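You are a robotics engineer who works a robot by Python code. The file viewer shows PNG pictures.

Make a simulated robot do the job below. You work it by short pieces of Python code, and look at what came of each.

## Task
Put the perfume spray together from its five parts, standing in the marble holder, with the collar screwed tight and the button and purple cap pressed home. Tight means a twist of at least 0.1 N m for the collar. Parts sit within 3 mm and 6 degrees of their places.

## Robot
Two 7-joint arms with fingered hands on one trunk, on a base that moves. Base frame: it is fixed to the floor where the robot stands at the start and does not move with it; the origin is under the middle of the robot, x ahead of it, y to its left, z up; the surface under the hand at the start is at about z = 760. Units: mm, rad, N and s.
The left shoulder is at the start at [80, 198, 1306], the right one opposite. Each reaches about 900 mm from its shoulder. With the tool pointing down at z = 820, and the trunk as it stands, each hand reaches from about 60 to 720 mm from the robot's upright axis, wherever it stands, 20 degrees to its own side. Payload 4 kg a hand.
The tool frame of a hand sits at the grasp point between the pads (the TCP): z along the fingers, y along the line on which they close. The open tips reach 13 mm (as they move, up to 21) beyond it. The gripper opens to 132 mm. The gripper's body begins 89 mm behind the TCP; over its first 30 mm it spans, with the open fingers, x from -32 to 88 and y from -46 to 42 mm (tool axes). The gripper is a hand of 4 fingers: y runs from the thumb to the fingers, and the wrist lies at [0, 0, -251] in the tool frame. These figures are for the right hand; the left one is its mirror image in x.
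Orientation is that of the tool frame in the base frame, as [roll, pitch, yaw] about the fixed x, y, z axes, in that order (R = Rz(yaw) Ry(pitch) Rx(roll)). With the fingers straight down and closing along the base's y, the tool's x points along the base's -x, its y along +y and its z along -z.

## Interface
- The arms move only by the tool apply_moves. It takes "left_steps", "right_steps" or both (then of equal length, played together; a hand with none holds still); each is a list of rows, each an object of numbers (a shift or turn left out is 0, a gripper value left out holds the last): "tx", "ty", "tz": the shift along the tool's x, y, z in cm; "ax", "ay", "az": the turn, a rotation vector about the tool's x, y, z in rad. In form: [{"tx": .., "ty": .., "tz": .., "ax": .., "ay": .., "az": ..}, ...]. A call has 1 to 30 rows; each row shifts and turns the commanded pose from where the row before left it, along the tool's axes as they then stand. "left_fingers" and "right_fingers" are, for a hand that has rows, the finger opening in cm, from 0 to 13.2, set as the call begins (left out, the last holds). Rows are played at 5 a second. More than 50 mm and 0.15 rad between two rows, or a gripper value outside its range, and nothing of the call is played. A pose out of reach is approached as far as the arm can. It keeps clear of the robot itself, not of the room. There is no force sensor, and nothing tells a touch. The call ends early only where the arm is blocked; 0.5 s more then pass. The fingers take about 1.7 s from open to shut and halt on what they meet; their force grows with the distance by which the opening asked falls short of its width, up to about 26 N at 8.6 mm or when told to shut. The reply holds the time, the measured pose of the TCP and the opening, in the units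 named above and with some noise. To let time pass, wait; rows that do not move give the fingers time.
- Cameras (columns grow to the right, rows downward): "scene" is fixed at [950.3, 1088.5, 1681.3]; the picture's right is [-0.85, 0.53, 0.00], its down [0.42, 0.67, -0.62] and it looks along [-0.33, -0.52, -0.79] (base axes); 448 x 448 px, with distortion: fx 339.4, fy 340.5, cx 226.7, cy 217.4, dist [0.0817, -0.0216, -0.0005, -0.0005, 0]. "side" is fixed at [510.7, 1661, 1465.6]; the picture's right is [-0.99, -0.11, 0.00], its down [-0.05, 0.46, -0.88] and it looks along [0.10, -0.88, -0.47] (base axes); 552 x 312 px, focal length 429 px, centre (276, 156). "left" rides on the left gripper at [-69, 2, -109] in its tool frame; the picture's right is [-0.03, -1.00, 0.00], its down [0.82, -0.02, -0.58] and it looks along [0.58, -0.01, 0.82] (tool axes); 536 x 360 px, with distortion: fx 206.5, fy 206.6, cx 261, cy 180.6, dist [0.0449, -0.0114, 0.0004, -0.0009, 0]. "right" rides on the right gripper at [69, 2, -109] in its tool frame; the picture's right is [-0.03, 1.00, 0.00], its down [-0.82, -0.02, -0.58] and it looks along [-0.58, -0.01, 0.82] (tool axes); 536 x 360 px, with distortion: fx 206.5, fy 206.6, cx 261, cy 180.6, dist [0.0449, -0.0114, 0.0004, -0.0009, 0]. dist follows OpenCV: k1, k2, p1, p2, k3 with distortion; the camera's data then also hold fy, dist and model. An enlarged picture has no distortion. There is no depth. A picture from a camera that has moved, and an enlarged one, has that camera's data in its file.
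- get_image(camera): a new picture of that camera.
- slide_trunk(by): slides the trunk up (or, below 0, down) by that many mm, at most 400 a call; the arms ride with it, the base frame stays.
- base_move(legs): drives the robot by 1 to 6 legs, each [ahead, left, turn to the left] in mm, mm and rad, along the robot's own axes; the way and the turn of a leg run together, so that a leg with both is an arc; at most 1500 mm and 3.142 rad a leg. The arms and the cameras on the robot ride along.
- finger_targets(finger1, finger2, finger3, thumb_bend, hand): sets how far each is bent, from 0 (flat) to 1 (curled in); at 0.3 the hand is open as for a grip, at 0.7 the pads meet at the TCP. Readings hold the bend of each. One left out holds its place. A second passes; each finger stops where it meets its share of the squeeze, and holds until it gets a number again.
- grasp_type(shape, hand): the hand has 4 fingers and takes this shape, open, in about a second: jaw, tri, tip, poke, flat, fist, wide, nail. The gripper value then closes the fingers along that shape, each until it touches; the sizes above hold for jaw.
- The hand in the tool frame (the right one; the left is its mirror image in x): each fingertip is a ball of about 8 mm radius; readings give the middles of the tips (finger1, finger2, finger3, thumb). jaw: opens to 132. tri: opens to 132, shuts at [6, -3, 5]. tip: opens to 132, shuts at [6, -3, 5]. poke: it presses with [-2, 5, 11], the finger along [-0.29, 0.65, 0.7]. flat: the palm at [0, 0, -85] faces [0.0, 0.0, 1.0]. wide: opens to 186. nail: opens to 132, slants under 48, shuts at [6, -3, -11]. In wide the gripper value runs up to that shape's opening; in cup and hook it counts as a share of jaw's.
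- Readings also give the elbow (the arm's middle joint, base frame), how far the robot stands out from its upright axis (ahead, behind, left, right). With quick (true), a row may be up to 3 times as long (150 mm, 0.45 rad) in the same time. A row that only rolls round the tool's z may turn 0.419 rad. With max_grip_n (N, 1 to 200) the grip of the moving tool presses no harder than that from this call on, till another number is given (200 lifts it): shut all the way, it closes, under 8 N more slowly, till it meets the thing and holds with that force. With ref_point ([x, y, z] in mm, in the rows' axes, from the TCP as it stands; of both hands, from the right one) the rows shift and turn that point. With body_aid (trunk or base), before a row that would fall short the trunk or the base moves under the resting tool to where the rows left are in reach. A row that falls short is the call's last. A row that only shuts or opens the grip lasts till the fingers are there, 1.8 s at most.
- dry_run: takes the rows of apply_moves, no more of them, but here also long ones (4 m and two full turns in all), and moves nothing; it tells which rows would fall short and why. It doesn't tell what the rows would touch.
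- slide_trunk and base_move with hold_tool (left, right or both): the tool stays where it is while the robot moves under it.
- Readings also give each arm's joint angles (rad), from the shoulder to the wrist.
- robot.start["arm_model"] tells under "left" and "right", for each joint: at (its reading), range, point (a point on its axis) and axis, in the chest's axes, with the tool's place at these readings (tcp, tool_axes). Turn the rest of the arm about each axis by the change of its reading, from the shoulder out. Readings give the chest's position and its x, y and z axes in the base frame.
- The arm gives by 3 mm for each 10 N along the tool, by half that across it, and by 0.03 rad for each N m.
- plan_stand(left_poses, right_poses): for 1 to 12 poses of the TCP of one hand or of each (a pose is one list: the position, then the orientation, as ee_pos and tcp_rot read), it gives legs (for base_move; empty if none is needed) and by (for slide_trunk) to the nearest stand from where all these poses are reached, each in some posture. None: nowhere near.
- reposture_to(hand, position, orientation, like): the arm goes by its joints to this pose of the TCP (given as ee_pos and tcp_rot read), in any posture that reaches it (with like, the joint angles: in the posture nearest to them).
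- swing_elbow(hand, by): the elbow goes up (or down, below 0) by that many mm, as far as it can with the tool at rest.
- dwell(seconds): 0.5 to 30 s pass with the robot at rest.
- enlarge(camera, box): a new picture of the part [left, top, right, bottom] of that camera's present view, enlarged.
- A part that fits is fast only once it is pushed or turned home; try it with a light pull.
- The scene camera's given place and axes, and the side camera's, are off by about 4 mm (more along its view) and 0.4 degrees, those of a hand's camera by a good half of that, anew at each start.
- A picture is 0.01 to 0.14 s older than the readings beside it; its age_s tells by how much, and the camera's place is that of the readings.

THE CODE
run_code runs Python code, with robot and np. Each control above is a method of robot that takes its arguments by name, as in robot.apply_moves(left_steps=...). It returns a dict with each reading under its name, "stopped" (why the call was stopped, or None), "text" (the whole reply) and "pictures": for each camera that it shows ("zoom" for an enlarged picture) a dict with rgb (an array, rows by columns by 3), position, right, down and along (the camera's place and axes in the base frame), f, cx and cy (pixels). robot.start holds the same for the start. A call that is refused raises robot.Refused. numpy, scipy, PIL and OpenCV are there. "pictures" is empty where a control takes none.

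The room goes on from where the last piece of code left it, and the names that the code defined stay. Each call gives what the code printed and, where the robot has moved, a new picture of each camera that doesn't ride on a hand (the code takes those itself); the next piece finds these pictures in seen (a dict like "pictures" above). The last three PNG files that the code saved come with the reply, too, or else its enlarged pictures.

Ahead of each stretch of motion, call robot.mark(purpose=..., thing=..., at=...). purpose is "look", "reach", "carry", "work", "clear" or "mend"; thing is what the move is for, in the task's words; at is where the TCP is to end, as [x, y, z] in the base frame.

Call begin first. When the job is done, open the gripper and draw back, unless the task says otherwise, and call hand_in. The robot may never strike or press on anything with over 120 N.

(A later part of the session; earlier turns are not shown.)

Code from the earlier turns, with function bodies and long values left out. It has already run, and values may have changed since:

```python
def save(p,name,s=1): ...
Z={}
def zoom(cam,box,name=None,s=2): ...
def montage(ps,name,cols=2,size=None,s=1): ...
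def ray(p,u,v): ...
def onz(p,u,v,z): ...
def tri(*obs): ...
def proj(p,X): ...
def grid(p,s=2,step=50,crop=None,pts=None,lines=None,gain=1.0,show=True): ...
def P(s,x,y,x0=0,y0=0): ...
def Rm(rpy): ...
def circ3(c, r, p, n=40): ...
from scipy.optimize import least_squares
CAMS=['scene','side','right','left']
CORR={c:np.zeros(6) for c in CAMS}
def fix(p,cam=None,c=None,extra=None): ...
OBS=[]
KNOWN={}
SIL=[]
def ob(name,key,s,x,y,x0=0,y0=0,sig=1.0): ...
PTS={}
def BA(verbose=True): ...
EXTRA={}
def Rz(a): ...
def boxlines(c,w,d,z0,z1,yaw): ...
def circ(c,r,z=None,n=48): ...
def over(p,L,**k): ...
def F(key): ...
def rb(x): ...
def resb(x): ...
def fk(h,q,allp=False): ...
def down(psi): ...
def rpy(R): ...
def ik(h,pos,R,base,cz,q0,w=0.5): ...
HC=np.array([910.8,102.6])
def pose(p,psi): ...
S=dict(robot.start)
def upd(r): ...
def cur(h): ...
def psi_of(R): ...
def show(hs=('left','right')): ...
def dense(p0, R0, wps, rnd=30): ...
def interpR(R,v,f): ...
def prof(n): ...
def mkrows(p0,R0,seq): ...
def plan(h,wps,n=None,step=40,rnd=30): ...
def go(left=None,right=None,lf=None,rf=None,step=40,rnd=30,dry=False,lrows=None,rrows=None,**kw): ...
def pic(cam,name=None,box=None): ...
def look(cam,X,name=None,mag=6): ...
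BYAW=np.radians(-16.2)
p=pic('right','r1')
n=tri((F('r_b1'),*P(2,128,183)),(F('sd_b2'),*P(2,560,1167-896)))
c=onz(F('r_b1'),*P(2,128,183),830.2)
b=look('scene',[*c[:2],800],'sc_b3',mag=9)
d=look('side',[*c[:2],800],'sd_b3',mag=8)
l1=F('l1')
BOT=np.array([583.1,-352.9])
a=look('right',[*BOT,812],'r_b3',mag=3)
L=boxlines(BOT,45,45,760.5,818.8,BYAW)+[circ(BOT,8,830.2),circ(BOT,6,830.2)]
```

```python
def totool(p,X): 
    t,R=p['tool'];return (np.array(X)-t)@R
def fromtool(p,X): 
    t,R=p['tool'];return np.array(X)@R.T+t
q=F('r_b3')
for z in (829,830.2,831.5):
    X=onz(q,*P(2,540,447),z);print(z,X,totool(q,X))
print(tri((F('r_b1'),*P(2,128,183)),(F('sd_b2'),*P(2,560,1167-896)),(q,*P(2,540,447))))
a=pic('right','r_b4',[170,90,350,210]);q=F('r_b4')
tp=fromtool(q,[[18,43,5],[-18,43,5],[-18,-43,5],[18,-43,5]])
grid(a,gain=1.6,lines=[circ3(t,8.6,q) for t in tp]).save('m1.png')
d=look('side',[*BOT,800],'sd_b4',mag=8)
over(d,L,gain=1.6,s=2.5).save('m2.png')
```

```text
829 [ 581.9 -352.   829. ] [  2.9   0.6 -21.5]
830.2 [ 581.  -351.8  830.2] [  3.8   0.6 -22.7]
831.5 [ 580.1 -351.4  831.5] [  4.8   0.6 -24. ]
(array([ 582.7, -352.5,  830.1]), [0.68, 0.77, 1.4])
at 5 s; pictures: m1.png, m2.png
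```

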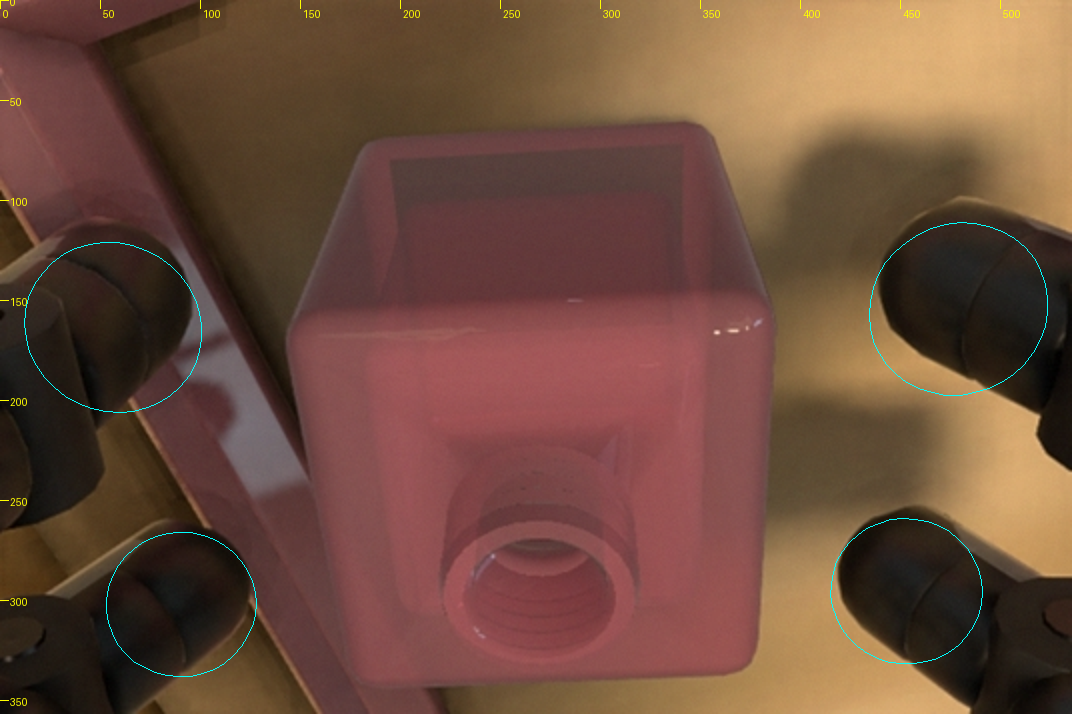

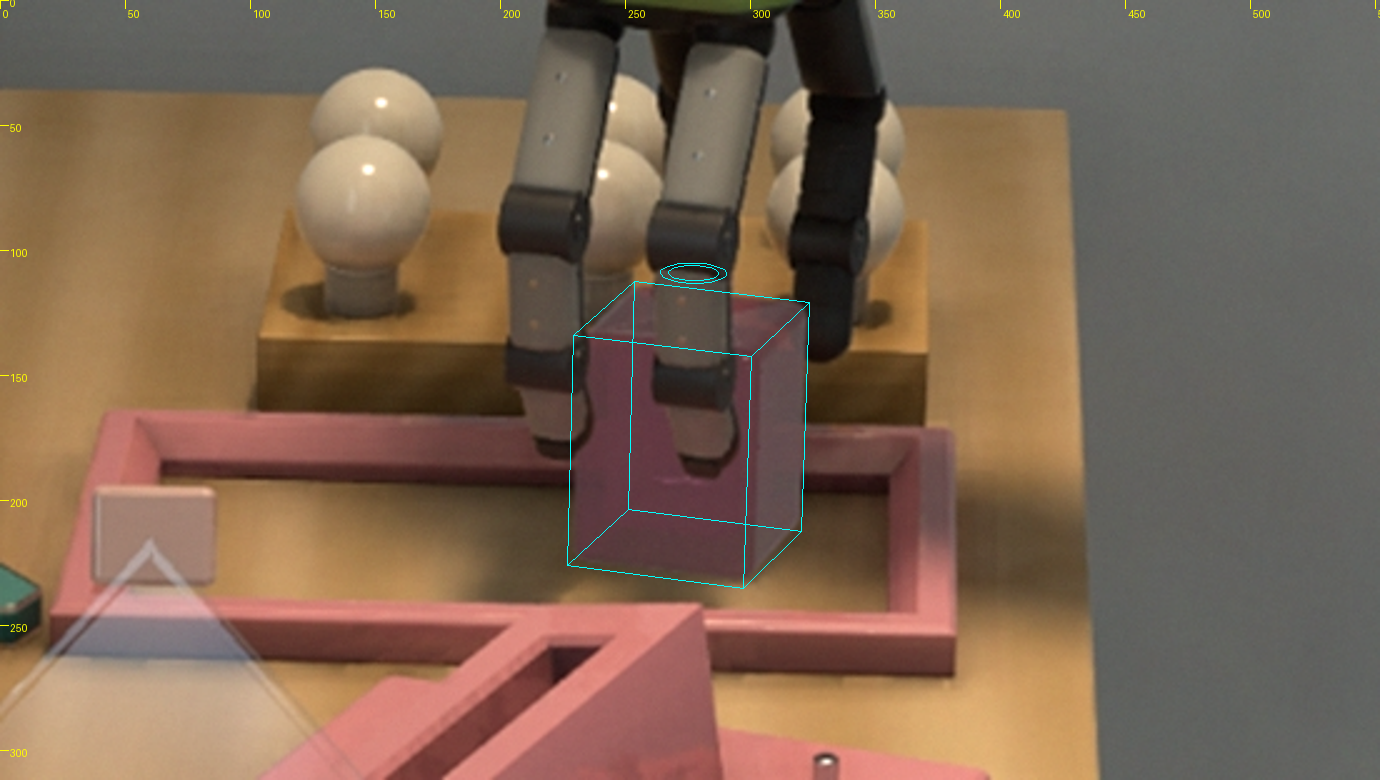

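```python
upd(robot.apply_moves(right_steps=[{'tx':0.2,'ty':0.04},{'tx':0},{'tx':0},{'tx':0}],right_fingers=3.8))
show(['right'])
a=pic('right','r_b5',[170,90,350,210]);q=F('r_b5')
tp=fromtool(q,S['right_fingertips'])
grid(a,gain=1.6,lines=[circ3(t,8.6,q) for t in tp]).save('m1.png')
```

```text
t 6.0 stopped None base [2.4, 0.3, 0.001] chest [2.8, 0.5, 1305.4]
right [ 580.6 -352.3  808.3] psi -16.42 tilt [-0.17, -0.17] open 42.4 jaw q [0.298, 0.653, -0.136, 1.225, 2.381, 2.169, 0.801] elbow [288.7, -261.1, 1043.6]
   tips [[17.8, 27.8, 3.7], [-18.0, 28.1, 5.4], [-18.3, -28.3, 4.1], [18.6, -27.4, 5.1]] [0.58, 0.58, 0.58, 0.57]
at 6 s; pictures: scene, side, m1.png
```

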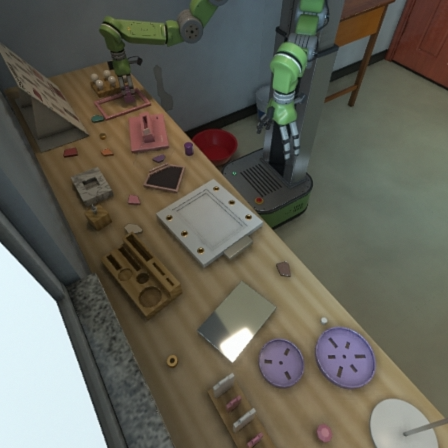

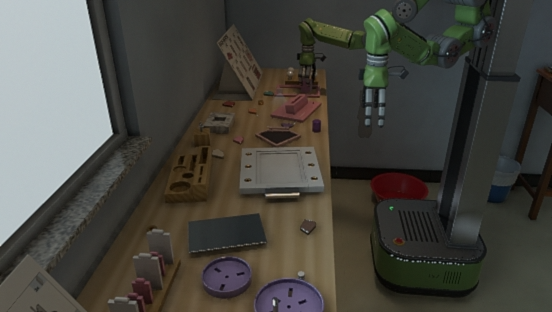

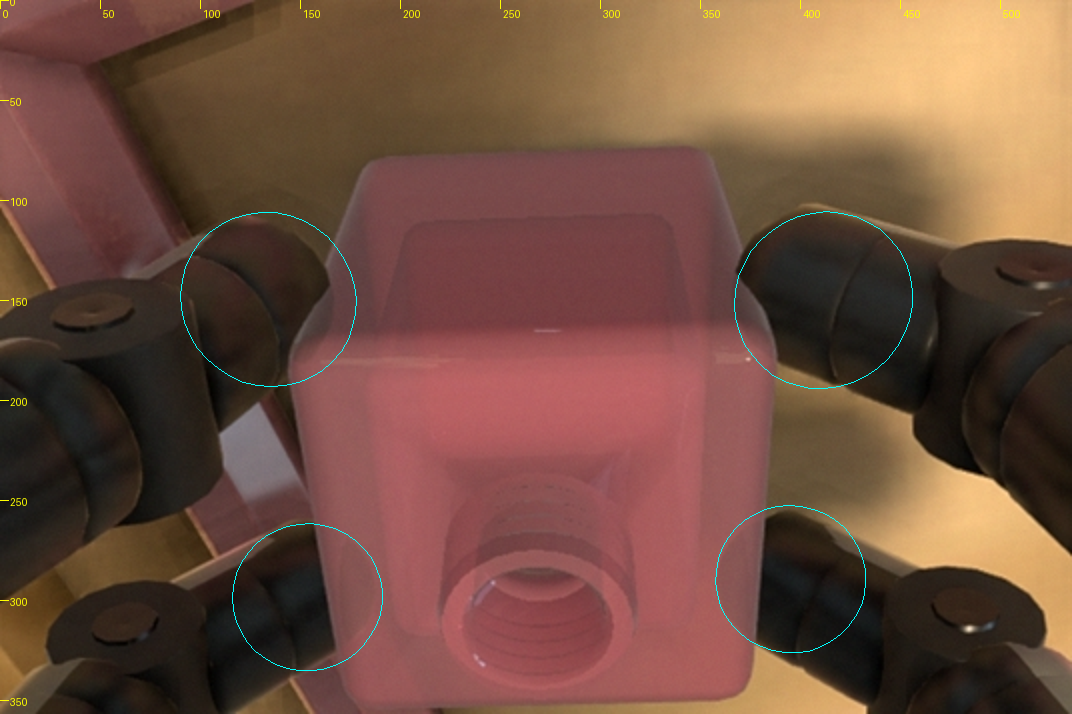

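```python
a=pic('side','sd_arm',[280,0,480,113]);q=F('sd_arm')
ch=np.array(S['chest position'])
J=np.array(fk('right',S['right_joint angles'],True)[2])+ch
JL=np.array(fk('left',S['left_joint angles'],True)[2])+ch
print(J)
grid(a,gain=1.8,s=2.5,lines=[circ3(j,50,q) for j in J[2:]]+[proj(q,J)]+[circ3(j,50,q) for j in JL[2:]]).save('m1.png')
LID=np.array([[669,94,925],[690,94,925],[648,94,925],[712,110,870],[626,110,870],[754,127,824],[584,127,824]])
def clear(h,q,base,cz):
    J=np.array(fk(h,q,True)[2])@Rz(base[2]).T+[base[0],base[1],cz]
    pts=np.concatenate([np.linspace(J[i],J[i+1],12) for i in range(1,6)])
    return np.min(np.linalg.norm(pts[:,None]-LID[None],axis=2))
def reach(h,p,base,cz):
    s=Rz(base[2])@np.array([76,198 if h=='left' else -198,0])+[base[0],base[1],cz]
    return np.linalg.norm(np.array(p)+[0,0,251]-s)
for base,cz in [([400,280,0],1305),([400,280,0],1380),([450,280,0],1340),([450,310,0],1340),([450,330,0],1330),([420,330,-0.25],1330),([400,300,-0.3],1330)]:
    print(base,cz)
    for h,nm,p,psi in [('right','holder',[*HC,823],0),('right','pump',[941,261,840],0),('left','collar',[935,797,775],np.pi),('left','holder',[*HC,855],np.pi),('left','btn',[537,923,775],np.pi),('left','cap',[522,113,795],np.pi)]:
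        q,e=ik(h,p,down(psi),base,cz,np.array(S[h+'_joint angles']));print('  ',h,nm,np.round(q,2).tolist(),round(e,1),'reach %.0f clear %.0f'%(reach(h,p,base,cz),clear(h,q,base,cz)))
```

```text
[[  79.1 -196.7 1405.8]
 [  79.4 -196.7 1305.8]
 [ 177.2 -226.7 1172.7]
 [ 286.9 -260.3 1044.7]
 [ 384.7 -290.3 1026.2]
 [ 580.1 -350.4 1061.9]
 [ 580.1 -350.6  991.9]]
[400, 280, 0] 1305
   right holder [-0.05, 0.3, 0.01, 1.62, 2.13, 2.53, 0.61] 0.0 reach 493 clear 73
   right pump [-0.37, 0.54, -0.07, 1.41, 2.21, 2.42, 1.01] 0.0 reach 542 clear 120
   left collar [0.61, 0.66, 0.31, 0.44, 2.62, 1.7, 0.44] 0.0 reach 625 clear 515
   left holder [-0.71, 0.65, 0.42, 0.55, 2.48, 2.0, 1.62] 0.0 reach 608 clear 228
   left btn [1.44, -0.05, 0.93, 0.71, 2.51, 1.93, -0.49] 0.0 reach 529 clear 464
   left cap [-1.45, -0.33, 0.85, 1.25, 2.35, 2.22, 2.23] 0.0 reach 450 clear 137
[400, 280, 0] 1380
   right holder [-0.05, 0.35, -0.14, 1.51, 2.41, 2.13, 0.88] 0.0 reach 532 clear 120
   right pump [-0.37, 0.57, -0.17, 1.26, 2.46, 2.04, 1.25] 0.0 reach 576 clear 178
   left collar [0.61, 1.0, -0.21, 0.33, 2.78, 1.29, 0.6] 11.8 reach 662 clear 593
   left holder [-0.71, 0.82, 0.14, 0.42, 2.64, 1.66, 1.79] 0.0 reach 636 clear 247
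   left btn [1.44, 0.08, 0.7, 0.61, 2.64, 1.66, -0.37] 0.0 reach 572 clear 518
   left cap [-1.45, -0.3, 0.8, 1.04, 2.55, 1.88, 2.42] 0.0 reach 497 clear 137
[450, 280, 0] 1340
   right holder [-0.05, 0.16, -0.05, 1.77, 2.21, 2.42, 0.69] 0.0 reach 468 clear 85
   right pump [-0.41, 0.39, -0.08, 1.56, 2.24, 2.38, 1.08] 0.0 reach 516 clear 121
   left collar [0.66, 0.42, 0.47, 0.51, 2.63, 1.69, 0.39] 0.0 reach 606 clear 505
   left holder [-0.77, 0.43, 0.55, 0.64, 2.49, 1.99, 1.69] 0.0 reach 586 clear 236
   left btn [1.55, -0.02, 0.85, 0.67, 2.57, 1.81, -0.54] 0.0 reach 545 clear 469
   left cap [-1.59, -0.33, 0.83, 1.17, 2.45, 2.06, 2.46] 0.0 reach 469 clear 137
[450, 310, 0] 1340
   right holder [0.03, 0.16, -0.04, 1.77, 2.21, 2.42, 0.62] 0.0 reach 468 clear 86
   right pump [-0.34, 0.35, -0.07, 1.6, 2.22, 2.41, 1.0] 0.0 reach 506 clear 125
   left collar [0.62, 0.3, 0.57, 0.57, 2.61, 1.74, 0.42] 0.0 reach 591 clear 517
   left holder [-0.81, 0.58, 0.43, 0.57, 2.52, 1.92, 1.76] 0.0 reach 606 clear 245
   left btn [1.55, -0.18, 0.95, 0.75, 2.56, 1.83, -0.55] 0.0 reach 521 clear 474
   left cap [-1.58, -0.21, 0.8, 1.07, 2.46, 2.04, 2.47] 0.0 reach 492 clear 137
[450, 330, 0] 1330
   right holder [0.08, 0.15, -0.01, 1.77, 2.17, 2.48, 0.52] 0.0 reach 463 clear 83
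   right pump [-0.3, 0.32, -0.03, 1.64, 2.17, 2.49, 0.9] 0.0 reach 496 clear 124
   left collar [0.58, 0.21, 0.66, 0.62, 2.58, 1.8, 0.42] 0.0 reach 576 clear 522
   left holder [-0.84, 0.68, 0.36, 0.53, 2.53, 1.9, 1.8] 0.0 reach 616 clear 247
   left btn [1.55, -0.29, 1.03, 0.82, 2.54, 1.88, -0.58] 0.0 reach 499 clear 473
   left cap [-1.58, -0.13, 0.78, 1.03, 2.45, 2.06, 2.46] 0.0 reach 503 clear 137
[420, 330, -0.25] 1330
   right holder [-0.21, 0.43, -0.09, 1.48, 2.3, 2.31, 0.69] 0.0 reach 532 clear 100
   right pump [-0.53, 0.62, -0.12, 1.28, 2.35, 2.23, 1.06] 0.0 reach 569 clear 161
   left collar [0.9, 0.22, 0.66, 0.61, 2.58, 1.8, 0.36] 0.0 reach 577 clear 499
   left holder [-0.58, 0.46, 0.54, 0.64, 2.47, 2.01, 1.73] 0.0 reach 588 clear 240
   left btn [1.84, -0.17, 0.96, 0.74, 2.55, 1.86, -0.61] 0.0 reach 518 clear 462
   left cap [-1.38, -0.23, 0.81, 1.12, 2.43, 2.09, 2.49] 0.0 reach 483 clear 137
[400, 300, -0.3] 1330
   right holder [-0.33, 0.55, -0.12, 1.34, 2.36, 2.21, 0.82] 0.0 reach 559 clear 110
   right pump [-0.62, 0.79, -0.17, 1.05, 2.45, 2.06, 1.19] 0.0 reach 604 clear 181
   left collar [0.99, 0.42, 0.49, 0.52, 2.61, 1.72, 0.36] 0.0 reach 604 clear 491
   left holder [-0.46, 0.36, 0.62, 0.7, 2.44, 2.07, 1.64] 0.0 reach 572 clear 228
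   left btn [1.86, 0.02, 0.84, 0.65, 2.56, 1.83, -0.56] 0.0 reach 548 clear 459
   left cap [-1.3, -0.38, 0.84, 1.24, 2.42, 2.11, 2.45] 0.0 reach 454 clear 137
at 6 s; pictures: m1.png
```

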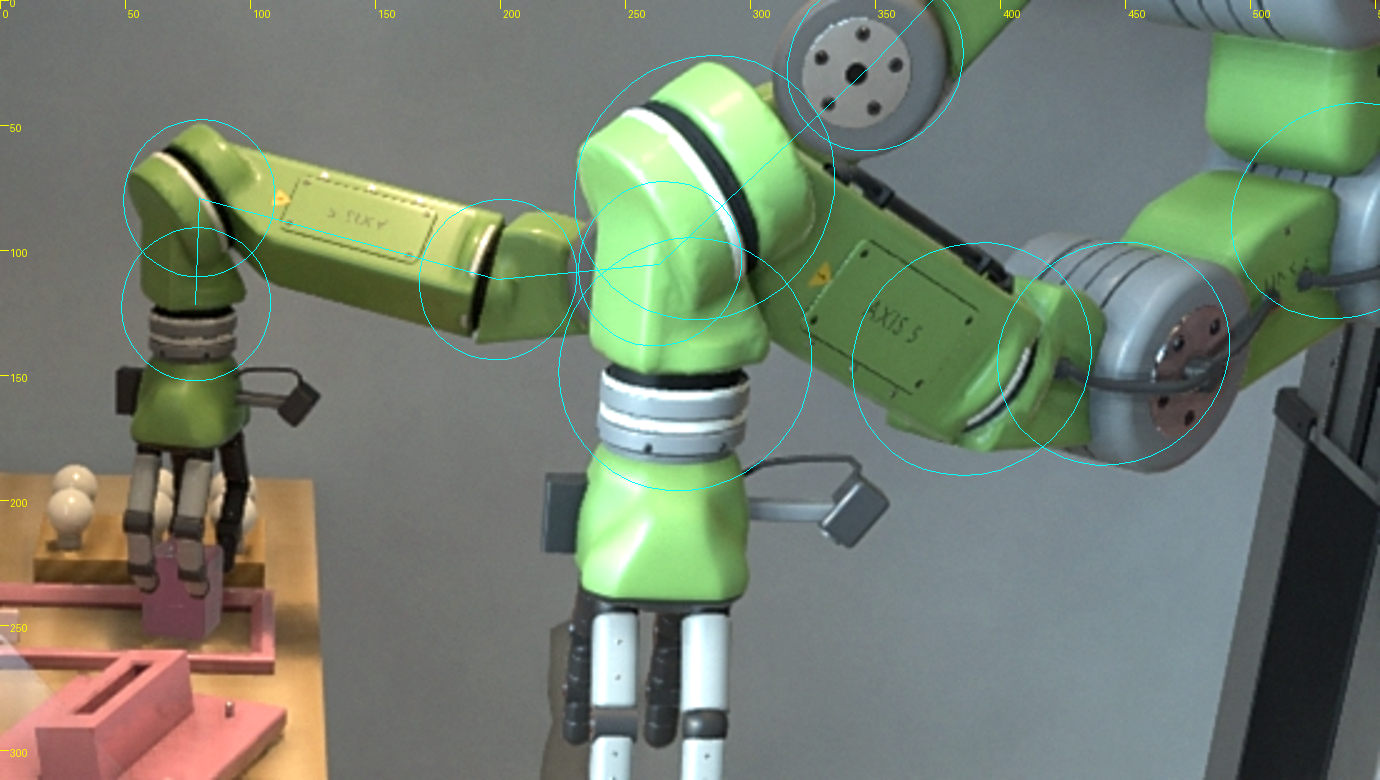

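```python
BASE=np.array([410,320,-0.28])
def twist(b0,b1):
    th=b1[2]-b0[2];d=Rz(-b0[2])[:2,:2]@(np.array(b1[:2])-b0[:2])
    V=np.array([[np.sin(th),-(1-np.cos(th))],[1-np.cos(th),np.sin(th)]])/th
    return np.r_[np.linalg.solve(V,d),th]
b0=np.array(S['robot x, y, heading']);leg=twist(b0,BASE);print(leg.tolist())
def along(f):
    th=leg[2]*f+1e-9;V=np.array([[np.sin(th),-(1-np.cos(th))],[1-np.cos(th),np.sin(th)]])/th
    return np.r_[b0[:2]+V@leg[:2]*f,th]
for h,nm,p,psi in [('right','holder',[*HC,823],0),('right','pump',[941,261,840],0),('left','collar',[935,797,775],np.pi),('left','holder',[*HC,855],np.pi),('left','btn',[537,923,775],np.pi),('left','cap',[522,113,795],np.pi)]:
    q,e=ik(h,p,down(psi),BASE,1305,np.array(S[h+'_joint angles']));print('  ',h,nm,np.round(q,2).tolist(),round(e,1),'reach %.0f clear %.0f'%(reach(h,p,BASE,1305),clear(h,q,BASE,1305)))
rel=Rz(-BASE[2])@np.array([875-BASE[0],40-BASE[1],930]);print(rel)
q,e=ik('right',rel,down(0.026-BASE[2]),[0,0,0],1305,np.array(S['right_joint angles']))
for f in np.linspace(0,1,9):
    b=along(f);X=Rz(b[2])@rel+[b[0],b[1],0]
    print(np.round(b,2),X,'hand-lid %.0f'%np.min(np.linalg.norm(LID[:,:2]-X[:2],axis=1)),'arm %.0f'%clear('right',q,b,1305),Rz(b[2])@[356,436,973]+[b[0],b[1],0])
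p0,_=cur('right')
go(right=[([*p0[:2],880],None),(rel+[2,0,0],down(0.026-BASE[2]))],dry=True)
```

```text
[360.3712530854783, 374.5011897589202, -0.281]
   right holder [-0.27, 0.48, -0.06, 1.45, 2.24, 2.39, 0.66] 0.0 reach 535 clear 90
   right pump [-0.57, 0.69, -0.12, 1.23, 2.32, 2.27, 1.04] 0.0 reach 576 clear 153
   left collar [0.94, 0.25, 0.67, 0.61, 2.54, 1.87, 0.31] 0.0 reach 575 clear 480
   left holder [-0.52, 0.41, 0.61, 0.7, 2.4, 2.14, 1.63] 0.0 reach 573 clear 228
   left btn [1.86, -0.13, 0.99, 0.74, 2.51, 1.94, -0.63] 0.0 reach 516 clear 443
   left cap [-1.34, -0.29, 0.83, 1.24, 2.35, 2.22, 2.39] 0.0 reach 457 clear 137
[ 524.3 -140.6  930. ]
[2.4 0.3 0. ] [ 526.7 -140.3  930. ] hand-lid 264 arm 323 [358.4 436.3 973. ]
[48.3 46.3 -0. ] [ 567.3 -112.6  930. ] hand-lid 222 arm 290 [419.4 469.5 973. ]
[95.7 90.7 -0.1] [608.8 -86.4 930. ] hand-lid 185 arm 262 [481.4 500.6 973. ]
[144.7 133.4  -0.1] [651.3 -61.6 930. ] hand-lid 156 arm 243 [544.6 529.5 973. ]
[195.1 174.3  -0.1] [694.5 -38.3 930. ] hand-lid 132 arm 229 [608.7 556.1 973. ]
[247.  213.4  -0.2] [738.6 -16.6 930. ] hand-lid 121 arm 215 [673.7 580.5 973. ]
[300.2 250.7  -0.2] [783.4   3.6 930. ] hand-lid 127 arm 187 [739.5 602.6 973. ]
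[354.6 286.1  -0.2] [828.9  22.2 930. ] hand-lid 129 arm 170 [806.1 622.4 973. ]
[410.3 319.6  -0.3] [875.   39.1 930. ] hand-lid 150 arm 159 [873.3 639.8 973. ]
9 rows: every row is in reach
right fingertips at the last pose, as now bent (base frame): [[501.0, -119.0, 926.0], [535.0, -108.0, 925.0], [552.0, -162.0, 926.0], [518.0, -173.0, 925.0]]
at 6 s; pictures: scene, side
```

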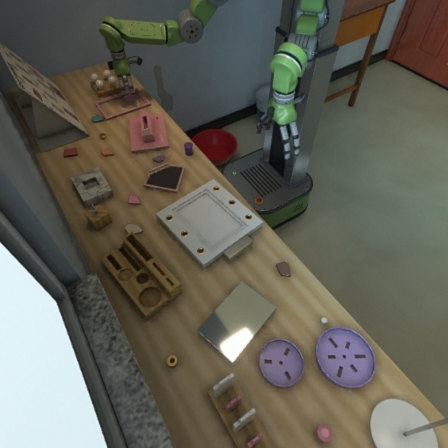

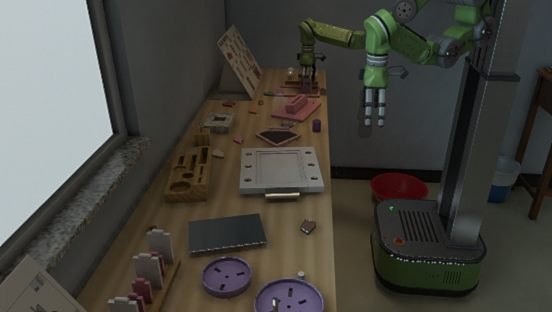

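```python
robot.mark(purpose='carry',thing='bottle',at=[910.8,102.6,823])
go(right=[([*p0[:2],885],None),([526,-140,950],down(0.026-BASE[2]))],step=35)
show(['right'])
a=pic('right','r_b6',[170,90,350,210])
montage([grid(Z['r_b5'],gain=1.6,s=1.5),grid(a,gain=1.3,s=1.5)],'m1.png')
```

```text
t 8.7 stopped None base [2.4, 0.3, 0.001] chest [3.0, -0.4, 1320.0]
right [ 526.1 -139.6  951.2] psi 17.45 tilt [-0.04, 0.14] open 42.5 jaw q [-0.127, -0.01, 1.031, 1.026, 1.895, 2.81, 0.147] elbow [240.6, -176.6, 1095.2]
   tips [[18.4, 27.9, 5.1], [-18.0, 28.1, 5.4], [-17.8, -28.2, 4.9], [18.6, -27.4, 5.1]] [0.58, 0.58, 0.58, 0.57]
at 9 s; pictures: scene, side, m1.png
```

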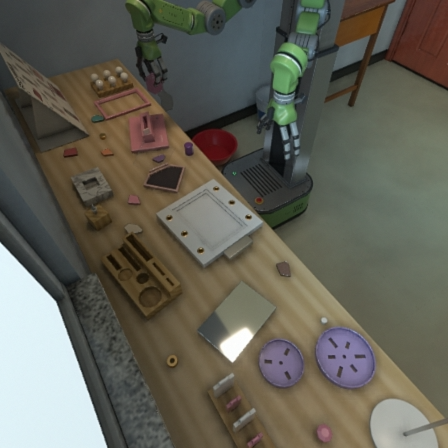

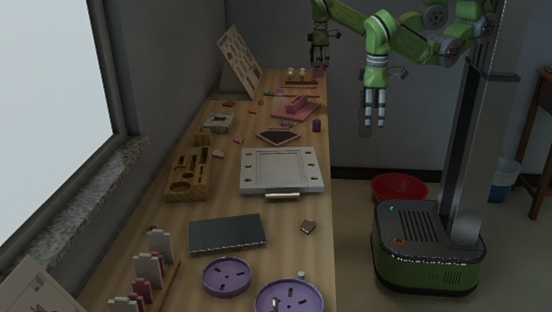

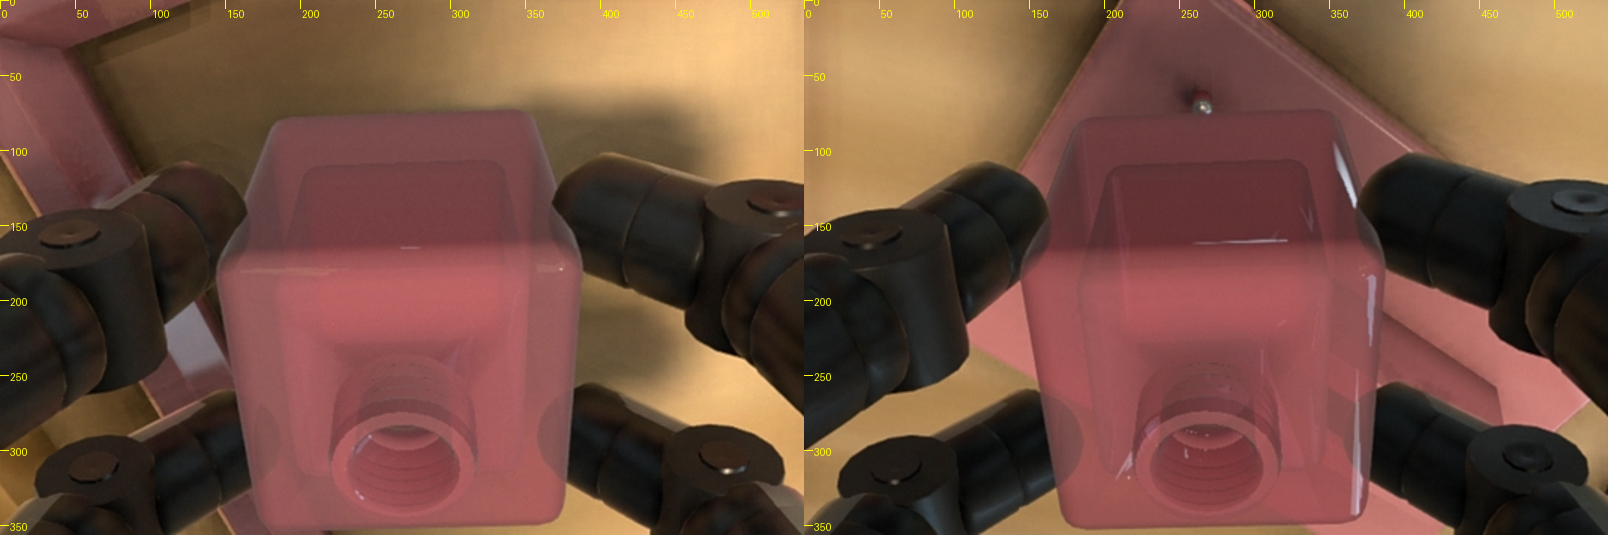

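```python
robot.mark(purpose='carry',thing='bottle',at=[910.8,102.6,823])
r=upd(robot.base_move(legs=[[float(v) for v in leg]]))
print(r['text'][:300]);show()
p=pic('right','r2');grid(p,gain=1.5).save('m1.png')
p=pic('left','l2');grid(p,gain=1.5).save('m2.png')
```

```text
time: 11.9
left_ee_pos: [869.5, 638.0, 974.6]
left_tcp_rot: [-3.141, 0.003, -0.276]
left_opening: 132.1
left_shape: jaw
left_bend: [0.3, 0.3, 0.3, 0.3]
left_fingertips: [[-18.8, 73.9, 5.3], [18.8, 74.0, 5.5], [18.1, -74.4, 4.8], [-17.4, -73.4, 5.0]]
left_joint angles: [0.712, -0.55, 1.58, 1.004, 1.9
t 11.9 stopped None base [409.1, 317.0, -0.277] chest [407.1, 316.0, 1319.7]
left [869.5 638.  974.6] psi 164.19 tilt [-0.16, 0.08] open 132.1 jaw q [0.712, -0.55, 1.58, 1.004, 1.923, 2.775, -0.356] elbow [608.5, 518.4, 1120.0]
   tips [[-18.8, 73.9, 5.3], [18.8, 74.0, 5.5], [18.1, -74.4, 4.8], [-17.4, -73.4, 5.0]] [0.3, 0.3, 0.3, 0.3]
right [873.9  37.1 952.5] psi 1.47 tilt [-0.0, 0.03] open 42.5 jaw q [-0.127, -0.012, 1.037, 1.025, 1.894, 2.812, 0.143] elbow [589.8, 79.4, 1093.0]
   tips [[18.4, 27.9, 5.1], [-18.0, 28.1, 5.4], [-17.8, -28.2, 4.9], [18.6, -27.4, 5.1]] [0.58, 0.58, 0.58, 0.57]
at 12 s; pictures: scene, side, m1.png, m2.png
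```

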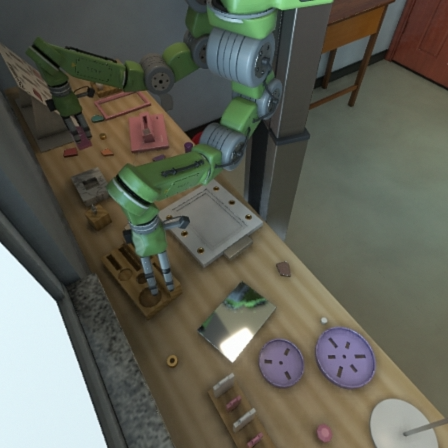

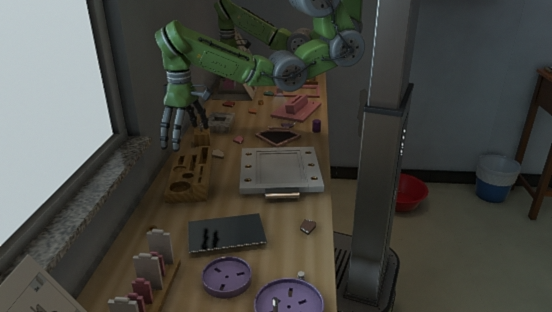

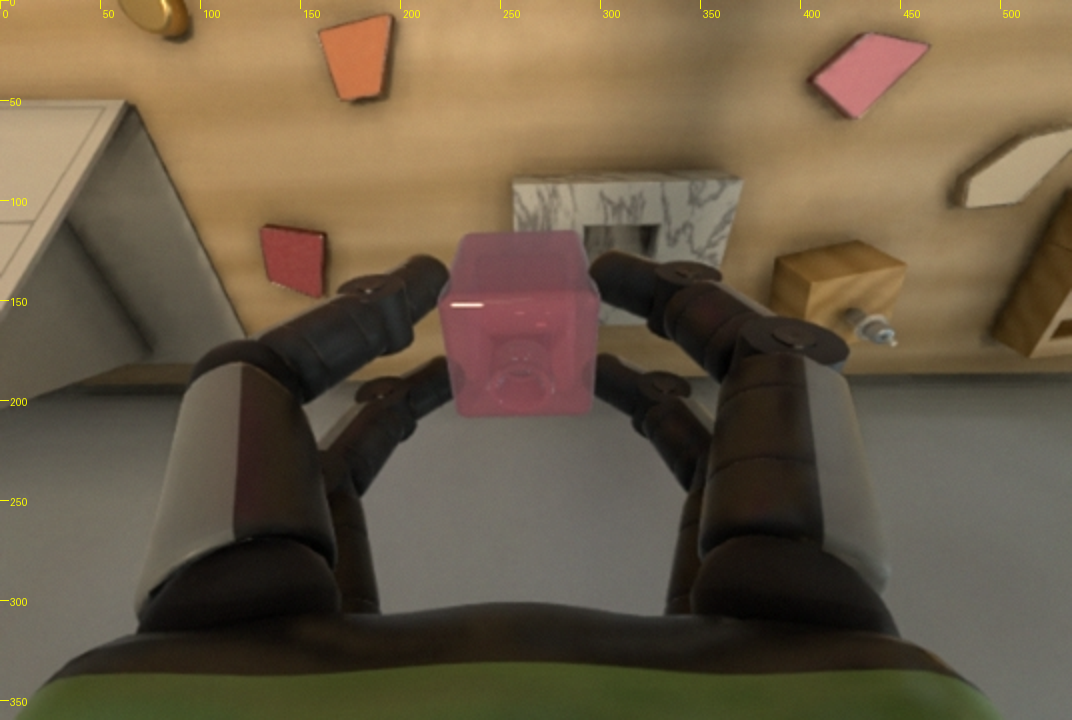

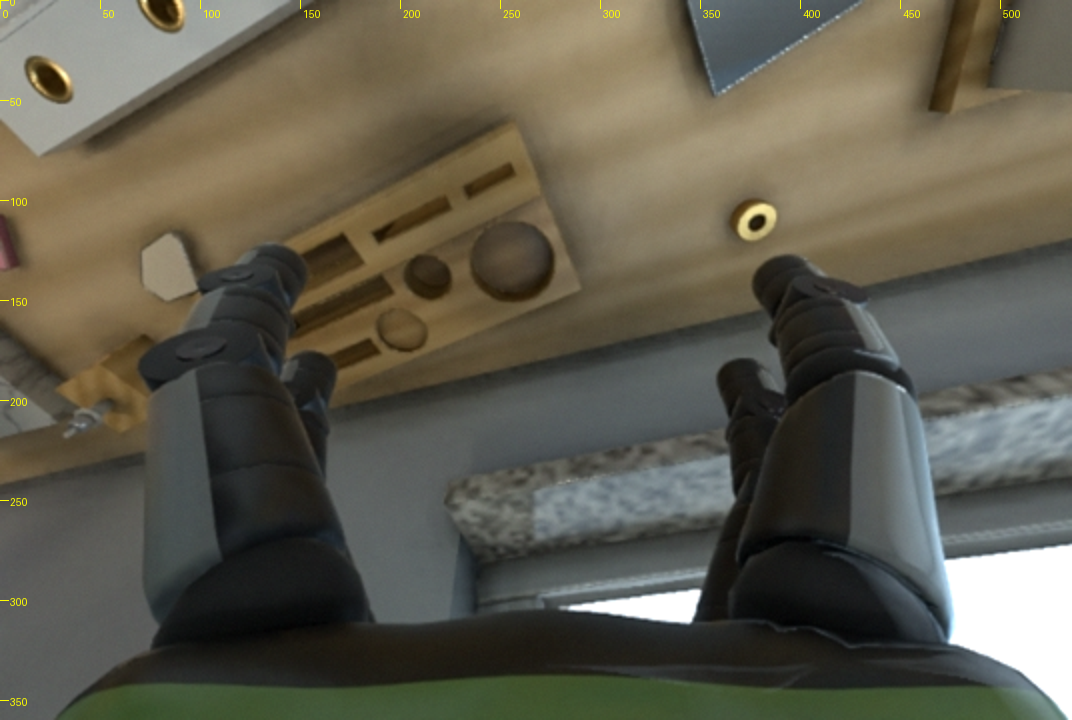

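```python
HY=np.radians(1.5)
def holderlines(): return boxlines(HC,50,50,791.5,791.5,HY)[:1]+boxlines(HC,47,47,775.5,790,HY)+boxlines(HC+[0,0],100,140,760.5,791.5,HY)
a=look('right',[865,100,791],'r_h2',mag=4);over(a,holderlines(),gain=1.4).save('m1.png')
b=look('right',[935,261,825],'r_p2',mag=6);c=look('left',[935,261,825],'l_p2',mag=6)
PL=[np.array([PTS[k] for k in('blk_fl','blk_fr','blk_nr','blk_nl','blk_fl')]),np.array([[941,260.8,807.5],[941,260.8,848]])]
montage([over(b,PL,gain=1.5),over(c,PL,gain=1.7)],'m2.png',cols=1)
d=look('left',[935,797,774],'l_c2',mag=8);over(d,[circ([934.8,797.5,774.2],13),circ([934.8,797.5,774.2],6),circ([934.8,797.5,760.5],13)],gain=1.2).save('m3.png')
```

```text
at 12 s; pictures: m1.png, m2.png, m3.png
```

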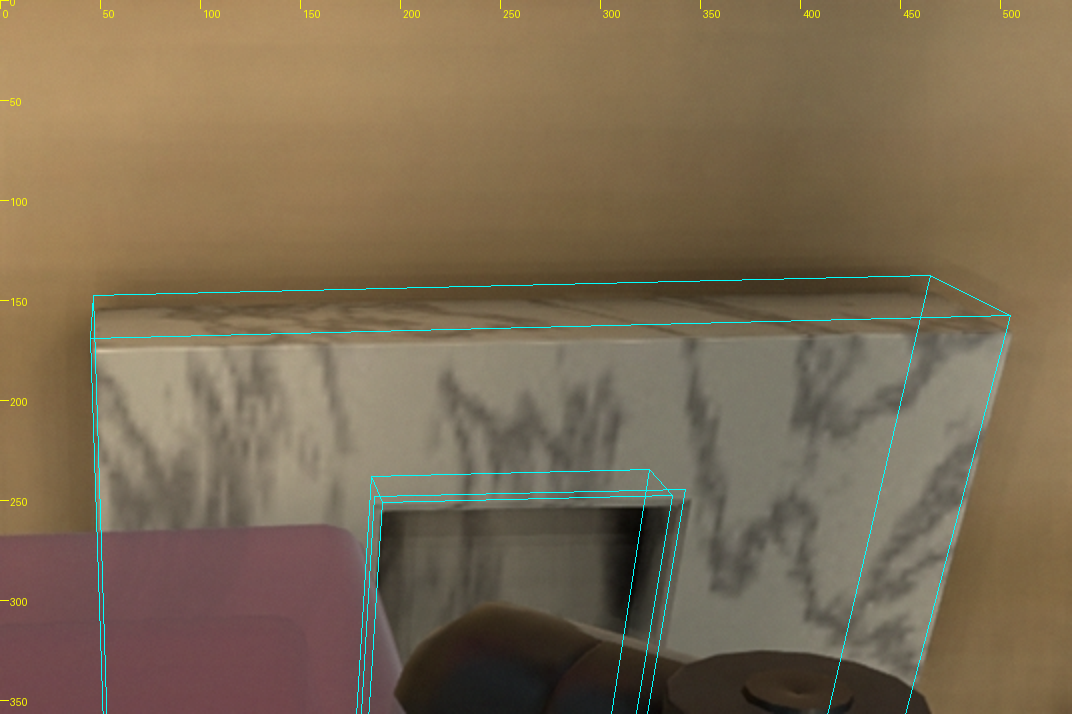

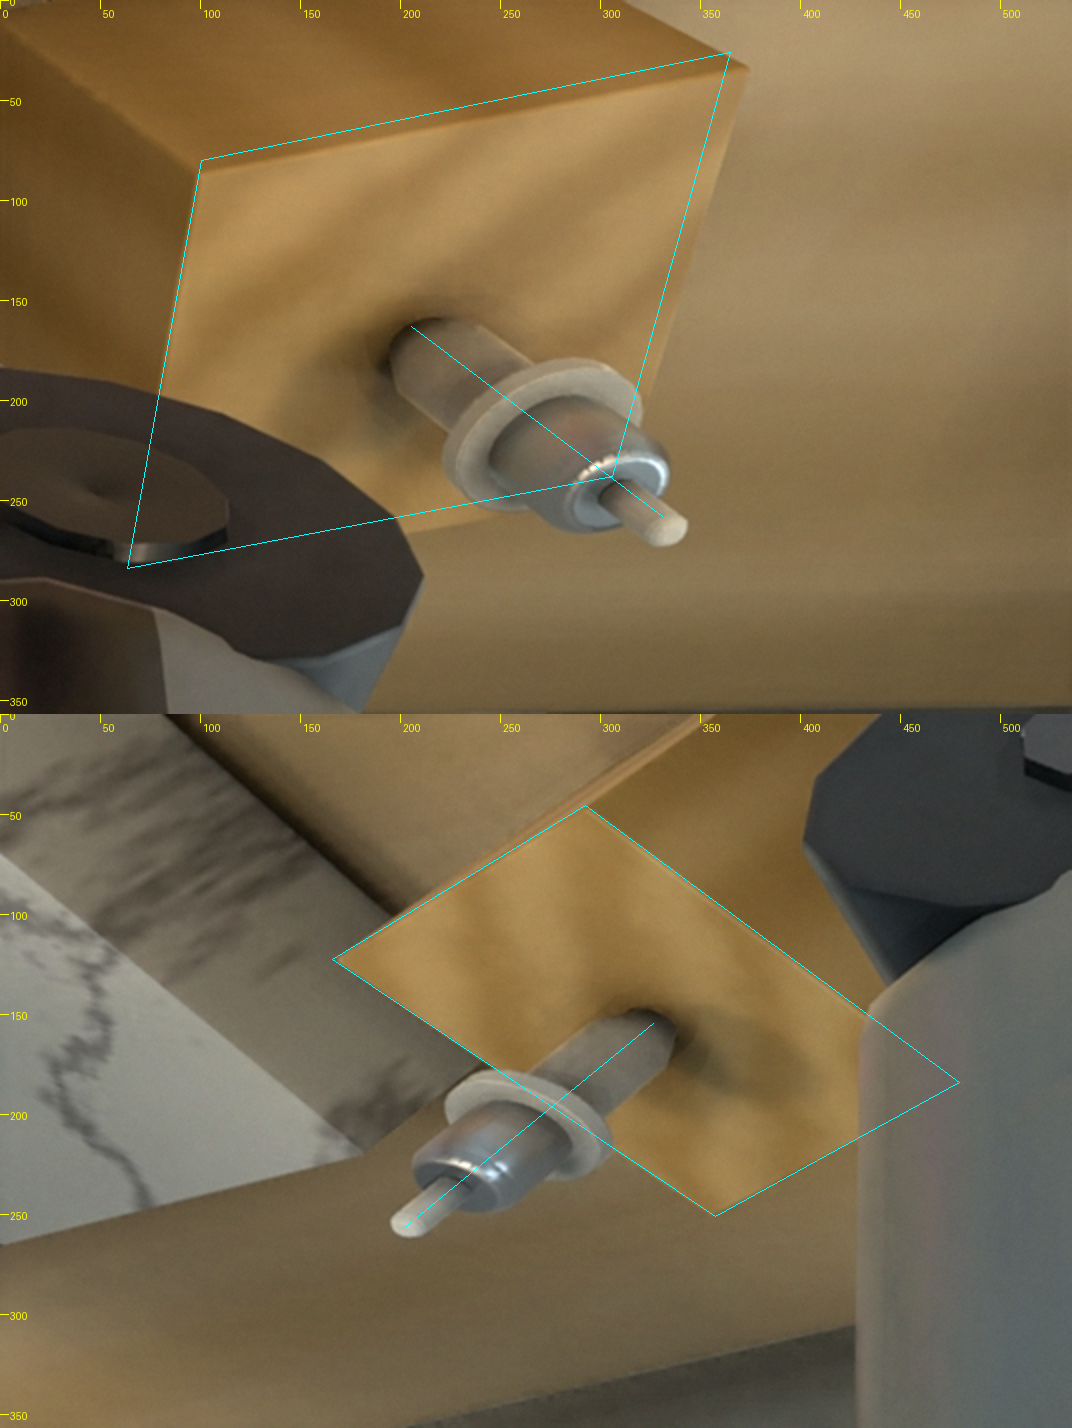

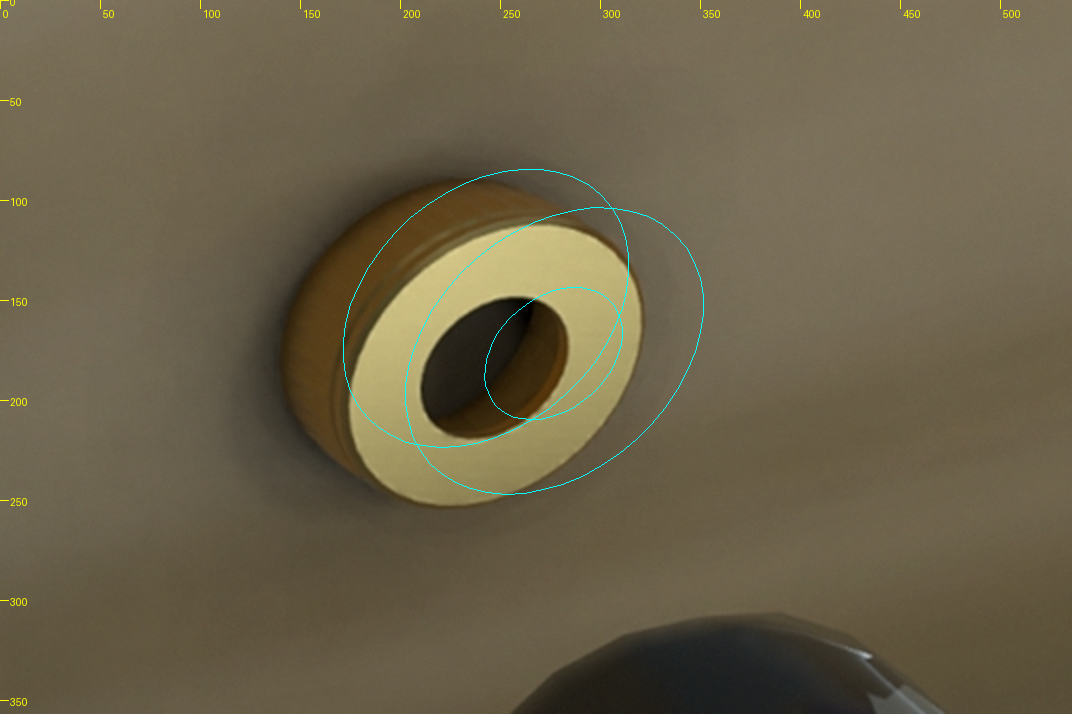

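```python
ob('h_far_r','r_h2',2,96,351);ob('h_near_r','r_h2',2,1012,333);ob('p_near_r','r_h2',2,691,499,sig=2)
ob('blk_fr','r_p2',2,199,171,sig=1.5);ob('blk_nr','r_p2',2,751,67,sig=1.5);ob('stem_top','r_p2',2,668,529,sig=1.5)
ob('blk_fr','l_p2',2,331,960-714,sig=1.5);ob('blk_nr','l_p2',2,585,809-714,sig=1.5);ob('blk_fl','l_p2',2,716,1216-714,sig=1.5);ob('stem_top','l_p2',2,408,1225-714,sig=1.5)
ob('collar','l_c2',2,495,367)
ob('neck1','r_b1',2,128,183);ob('neck1','sd_b2',2,560,1167-896,sig=1.5);ob('neck1','r_b3',2,540,447)
ob('fr1','r1',2,455,408);ob('fr1','sc_b2',2,134,566);ob('fr3','sc_b2',2,164,578)
ob('or1','r2',2,392,14);ob('or2','r2',2,319,33)
ob('btn','l1',2,1030,397,sig=1)
import inspect
src=inspect.getsource(BA) if False else None
def BA(verbose=True,ps=0.5,rs=0.002):
    names=sorted({o[0] for o in OBS}); poses=sorted({o[1]['pose'] for o in OBS if o[1]['pose']})
    X0=[]
    for n in names:
        oo=[(fix(o[1]),o[2],o[3]) for o in OBS if o[0]==n]
        X0.append(KNOWN[n][0] if n in KNOWN else (PTS[n] if n in PTS else tri(*oo)[0]))
    x0=np.concatenate([np.concatenate([CORR[c] for c in CAMS]),np.zeros(3),np.concatenate([EXTRA.get(n,np.zeros(6)) for n in poses]),np.ravel(X0)])
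    pri={'scene':[3,3,6,.005,.005,.005],'side':[3,3,6,.005,.005,.005],'right':[1.8,1.8,3,.003,.003,.003],'left':[1.8,1.8,3,.003,.003,.003]}
    def unpack(x):
        C={c:x[6*i:6*i+6] for i,c in enumerate(CAMS)};sh=x[24:27]
        E={n:x[27+6*i:33+6*i] for i,n in enumerate(poses)}
        Xs=x[27+6*len(poses):].reshape(-1,3);return C,sh,E,dict(zip(names,Xs))
    def res(x,detail=False):
        C,sh,E,X=unpack(x);r=[];cache={};det=[];c2={}
        def F(p):
            if id(p) not in cache: cache[id(p)]=fix(p,c=C[p['cam']],extra=E.get(p['pose']))
            return cache[id(p)]
        for n,p,u,v,s in OBS:
            e=(proj(F(p),X[n])-[u,v]);r+=list(e/s);det.append((n,p['cam'],p['pose'],e))
        for p,u,v,c in SIL:
            if id(p) not in c2:c2[id(p)]=fix(p,c=C[p['cam']])
            o,d=ray(c2[id(p)],u,v);w=c+[0,0,sh[1]]-o
            r.append((np.linalg.norm(w-d*(w@d))-8-sh[0])/0.6)
        for c in CAMS:r+=list(C[c]/pri[c])
        for n in poses:r+=list(E[n]/[ps,ps,ps,rs,rs,rs])
        r+=list(sh/[.8,.8,.6])
        for n in names:
            if n in KNOWN:r+=list((X[n]-KNOWN[n][0])/KNOWN[n][1])
        return det if detail else np.array(r)
    s=least_squares(res,x0,loss='soft_l1',f_scale=2,x_scale='jac',max_nfev=15)
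    C,sh,E,X=unpack(s.x)
    for c in CAMS:CORR[c]=C[c].copy()
    PTS.update(X); EXTRA.update(E)
    if verbose:
        print('cost',s.cost,'n',len(s.fun),'shape',np.round(sh,2).tolist())
        for c in CAMS:print(c,np.round(C[c][:3],2).tolist(),np.round(np.degrees(C[c][3:]),2).tolist())
        for n in poses:print('  ',n,E[n][:3],np.round(np.degrees(E[n][3:]),2).tolist())
        for d in res(s.x,True):
            if np.abs(d[3]).max()>2.5:print('  res',d)
BA()
for n in ['h_far_l','h_far_r','h_near_r','h_near_r_bot','p_far_l','p_far_r','p_near_l','p_near_r','stem_top','blk_nr','collar','btn','cap','neck0','neck1']:print(n,PTS[n])
# bottle in hand
q=fix(Z['r_b6']);print(cur('right')[0])
def ontoolz(q,u,v,z):
    o,d=ray(q,u,v);t,R=q['tool'];o=(o-t)@R;d=d@R;return o+d*(z-o[2])/d[2]
zn=808.3-PTS['neck1'][2]
print('neck in tool',ontoolz(q,*P(1.5,1206-804,463),zn))
```

```text
cost 50.4563213151701 n 301 shape [0.32, 0.4, 0.0]
scene [-1.51, 0.04, 0.34] [0.05, -0.18, 0.06]
side [-1.74, 1.13, 2.6] [-0.06, -0.08, 0.27]
right [-0.92, 0.07, -2.92] [0.1, -0.07, -0.13]
left [-4.28, 1.12, 0.34] [0.01, 0.1, 0.13]
   left1 [-0.1  0.1  0.2] [0.13, -0.02, 0.06]
   left5 [-0.2  0.3  0.3] [0.06, 0.01, -0.02]
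   right0 [ 0.2  0.2 -0.2] [0.02, 0.02, 0.03]
   right1 [-0.2  0.2 -0. ] [-0.0, -0.02, -0.05]
   right2 [ 0.4 -0.7  0.5] [-0.06, -0.06, -0.03]
   right5 [-0.5 -0.2 -0.3] [-0.1, 0.15, 0.02]
  res ('fr1', 'side', None, array([-3.4,  2.3]))
  res ('fr1', 'right', 'right1', array([-2.5,  8.3]))
h_far_l [962.8  34.3 791.7]
h_far_r [863.3  31.5 791.8]
h_near_r [860.2 171.5 791.5]
h_near_r_bot [860.7 171.2 761.2]
p_far_l [936.7  81.1 792.9]
p_far_r [886.5  76.7 791.7]
p_near_l [935.  127.8 791.8]
p_near_r [885.5 127.1 792.2]
stem_top [941.3 261.1 848.1]
blk_nr [908.1 281.7 808. ]
collar [935.9 795.5 772.6]
btn [537.5 921.6 771.9]
cap [522.4 112.3 803.6]
neck0 [ 622.6 -318.4  830.2]
neck1 [ 583.2 -353.3  829.6]
[873.9  37.1 952.5]
neck in tool [ -3.7   0.3 -21.3]
at 12 s; pictures: none, as the robot has not moved
```

```python
for k,s,a in [('r_b3',2,(540,447)),('r_b4',2,(540,593)),('r_b5',2,(538,621)),('r_b6',1.5,(402,463))]:
    q=fix(Z[k]);t,R=q['tool'];print(k,ontoolz(q,*P(s,*a),-21.5),'cam in tool',(np.array(Z[k]['position'])-t)@R,np.round(np.array(Z[k]['along'])@R,4).tolist(),Z[k]['f'],Z[k]['cx'],Z[k]['cy'])
```

```text
r_b3 [  2.    0.6 -21.5] cam in tool [  70.7    3.3 -110.1] [-0.5764, -0.0154, 0.8171] 617.6 269.1 195.2
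r_b4 [  2.3   0.3 -21.5] cam in tool [  70.7    3.3 -110.1] [-0.5764, -0.0154, 0.8171] 619.2 270.5 269.3
r_b5 [ -2.8  -0.9 -21.5] cam in tool [  68.2    2.4 -109.2] [-0.5761, -0.0156, 0.8172] 619.2 270.5 269.3
r_b6 [ -3.6   0.3 -21.5] cam in tool [  67.8    3.5 -110.1] [-0.5765, -0.0126, 0.817] 619.2 270.5 269.3
at 12 s; pictures: none, as the robot has not moved
```

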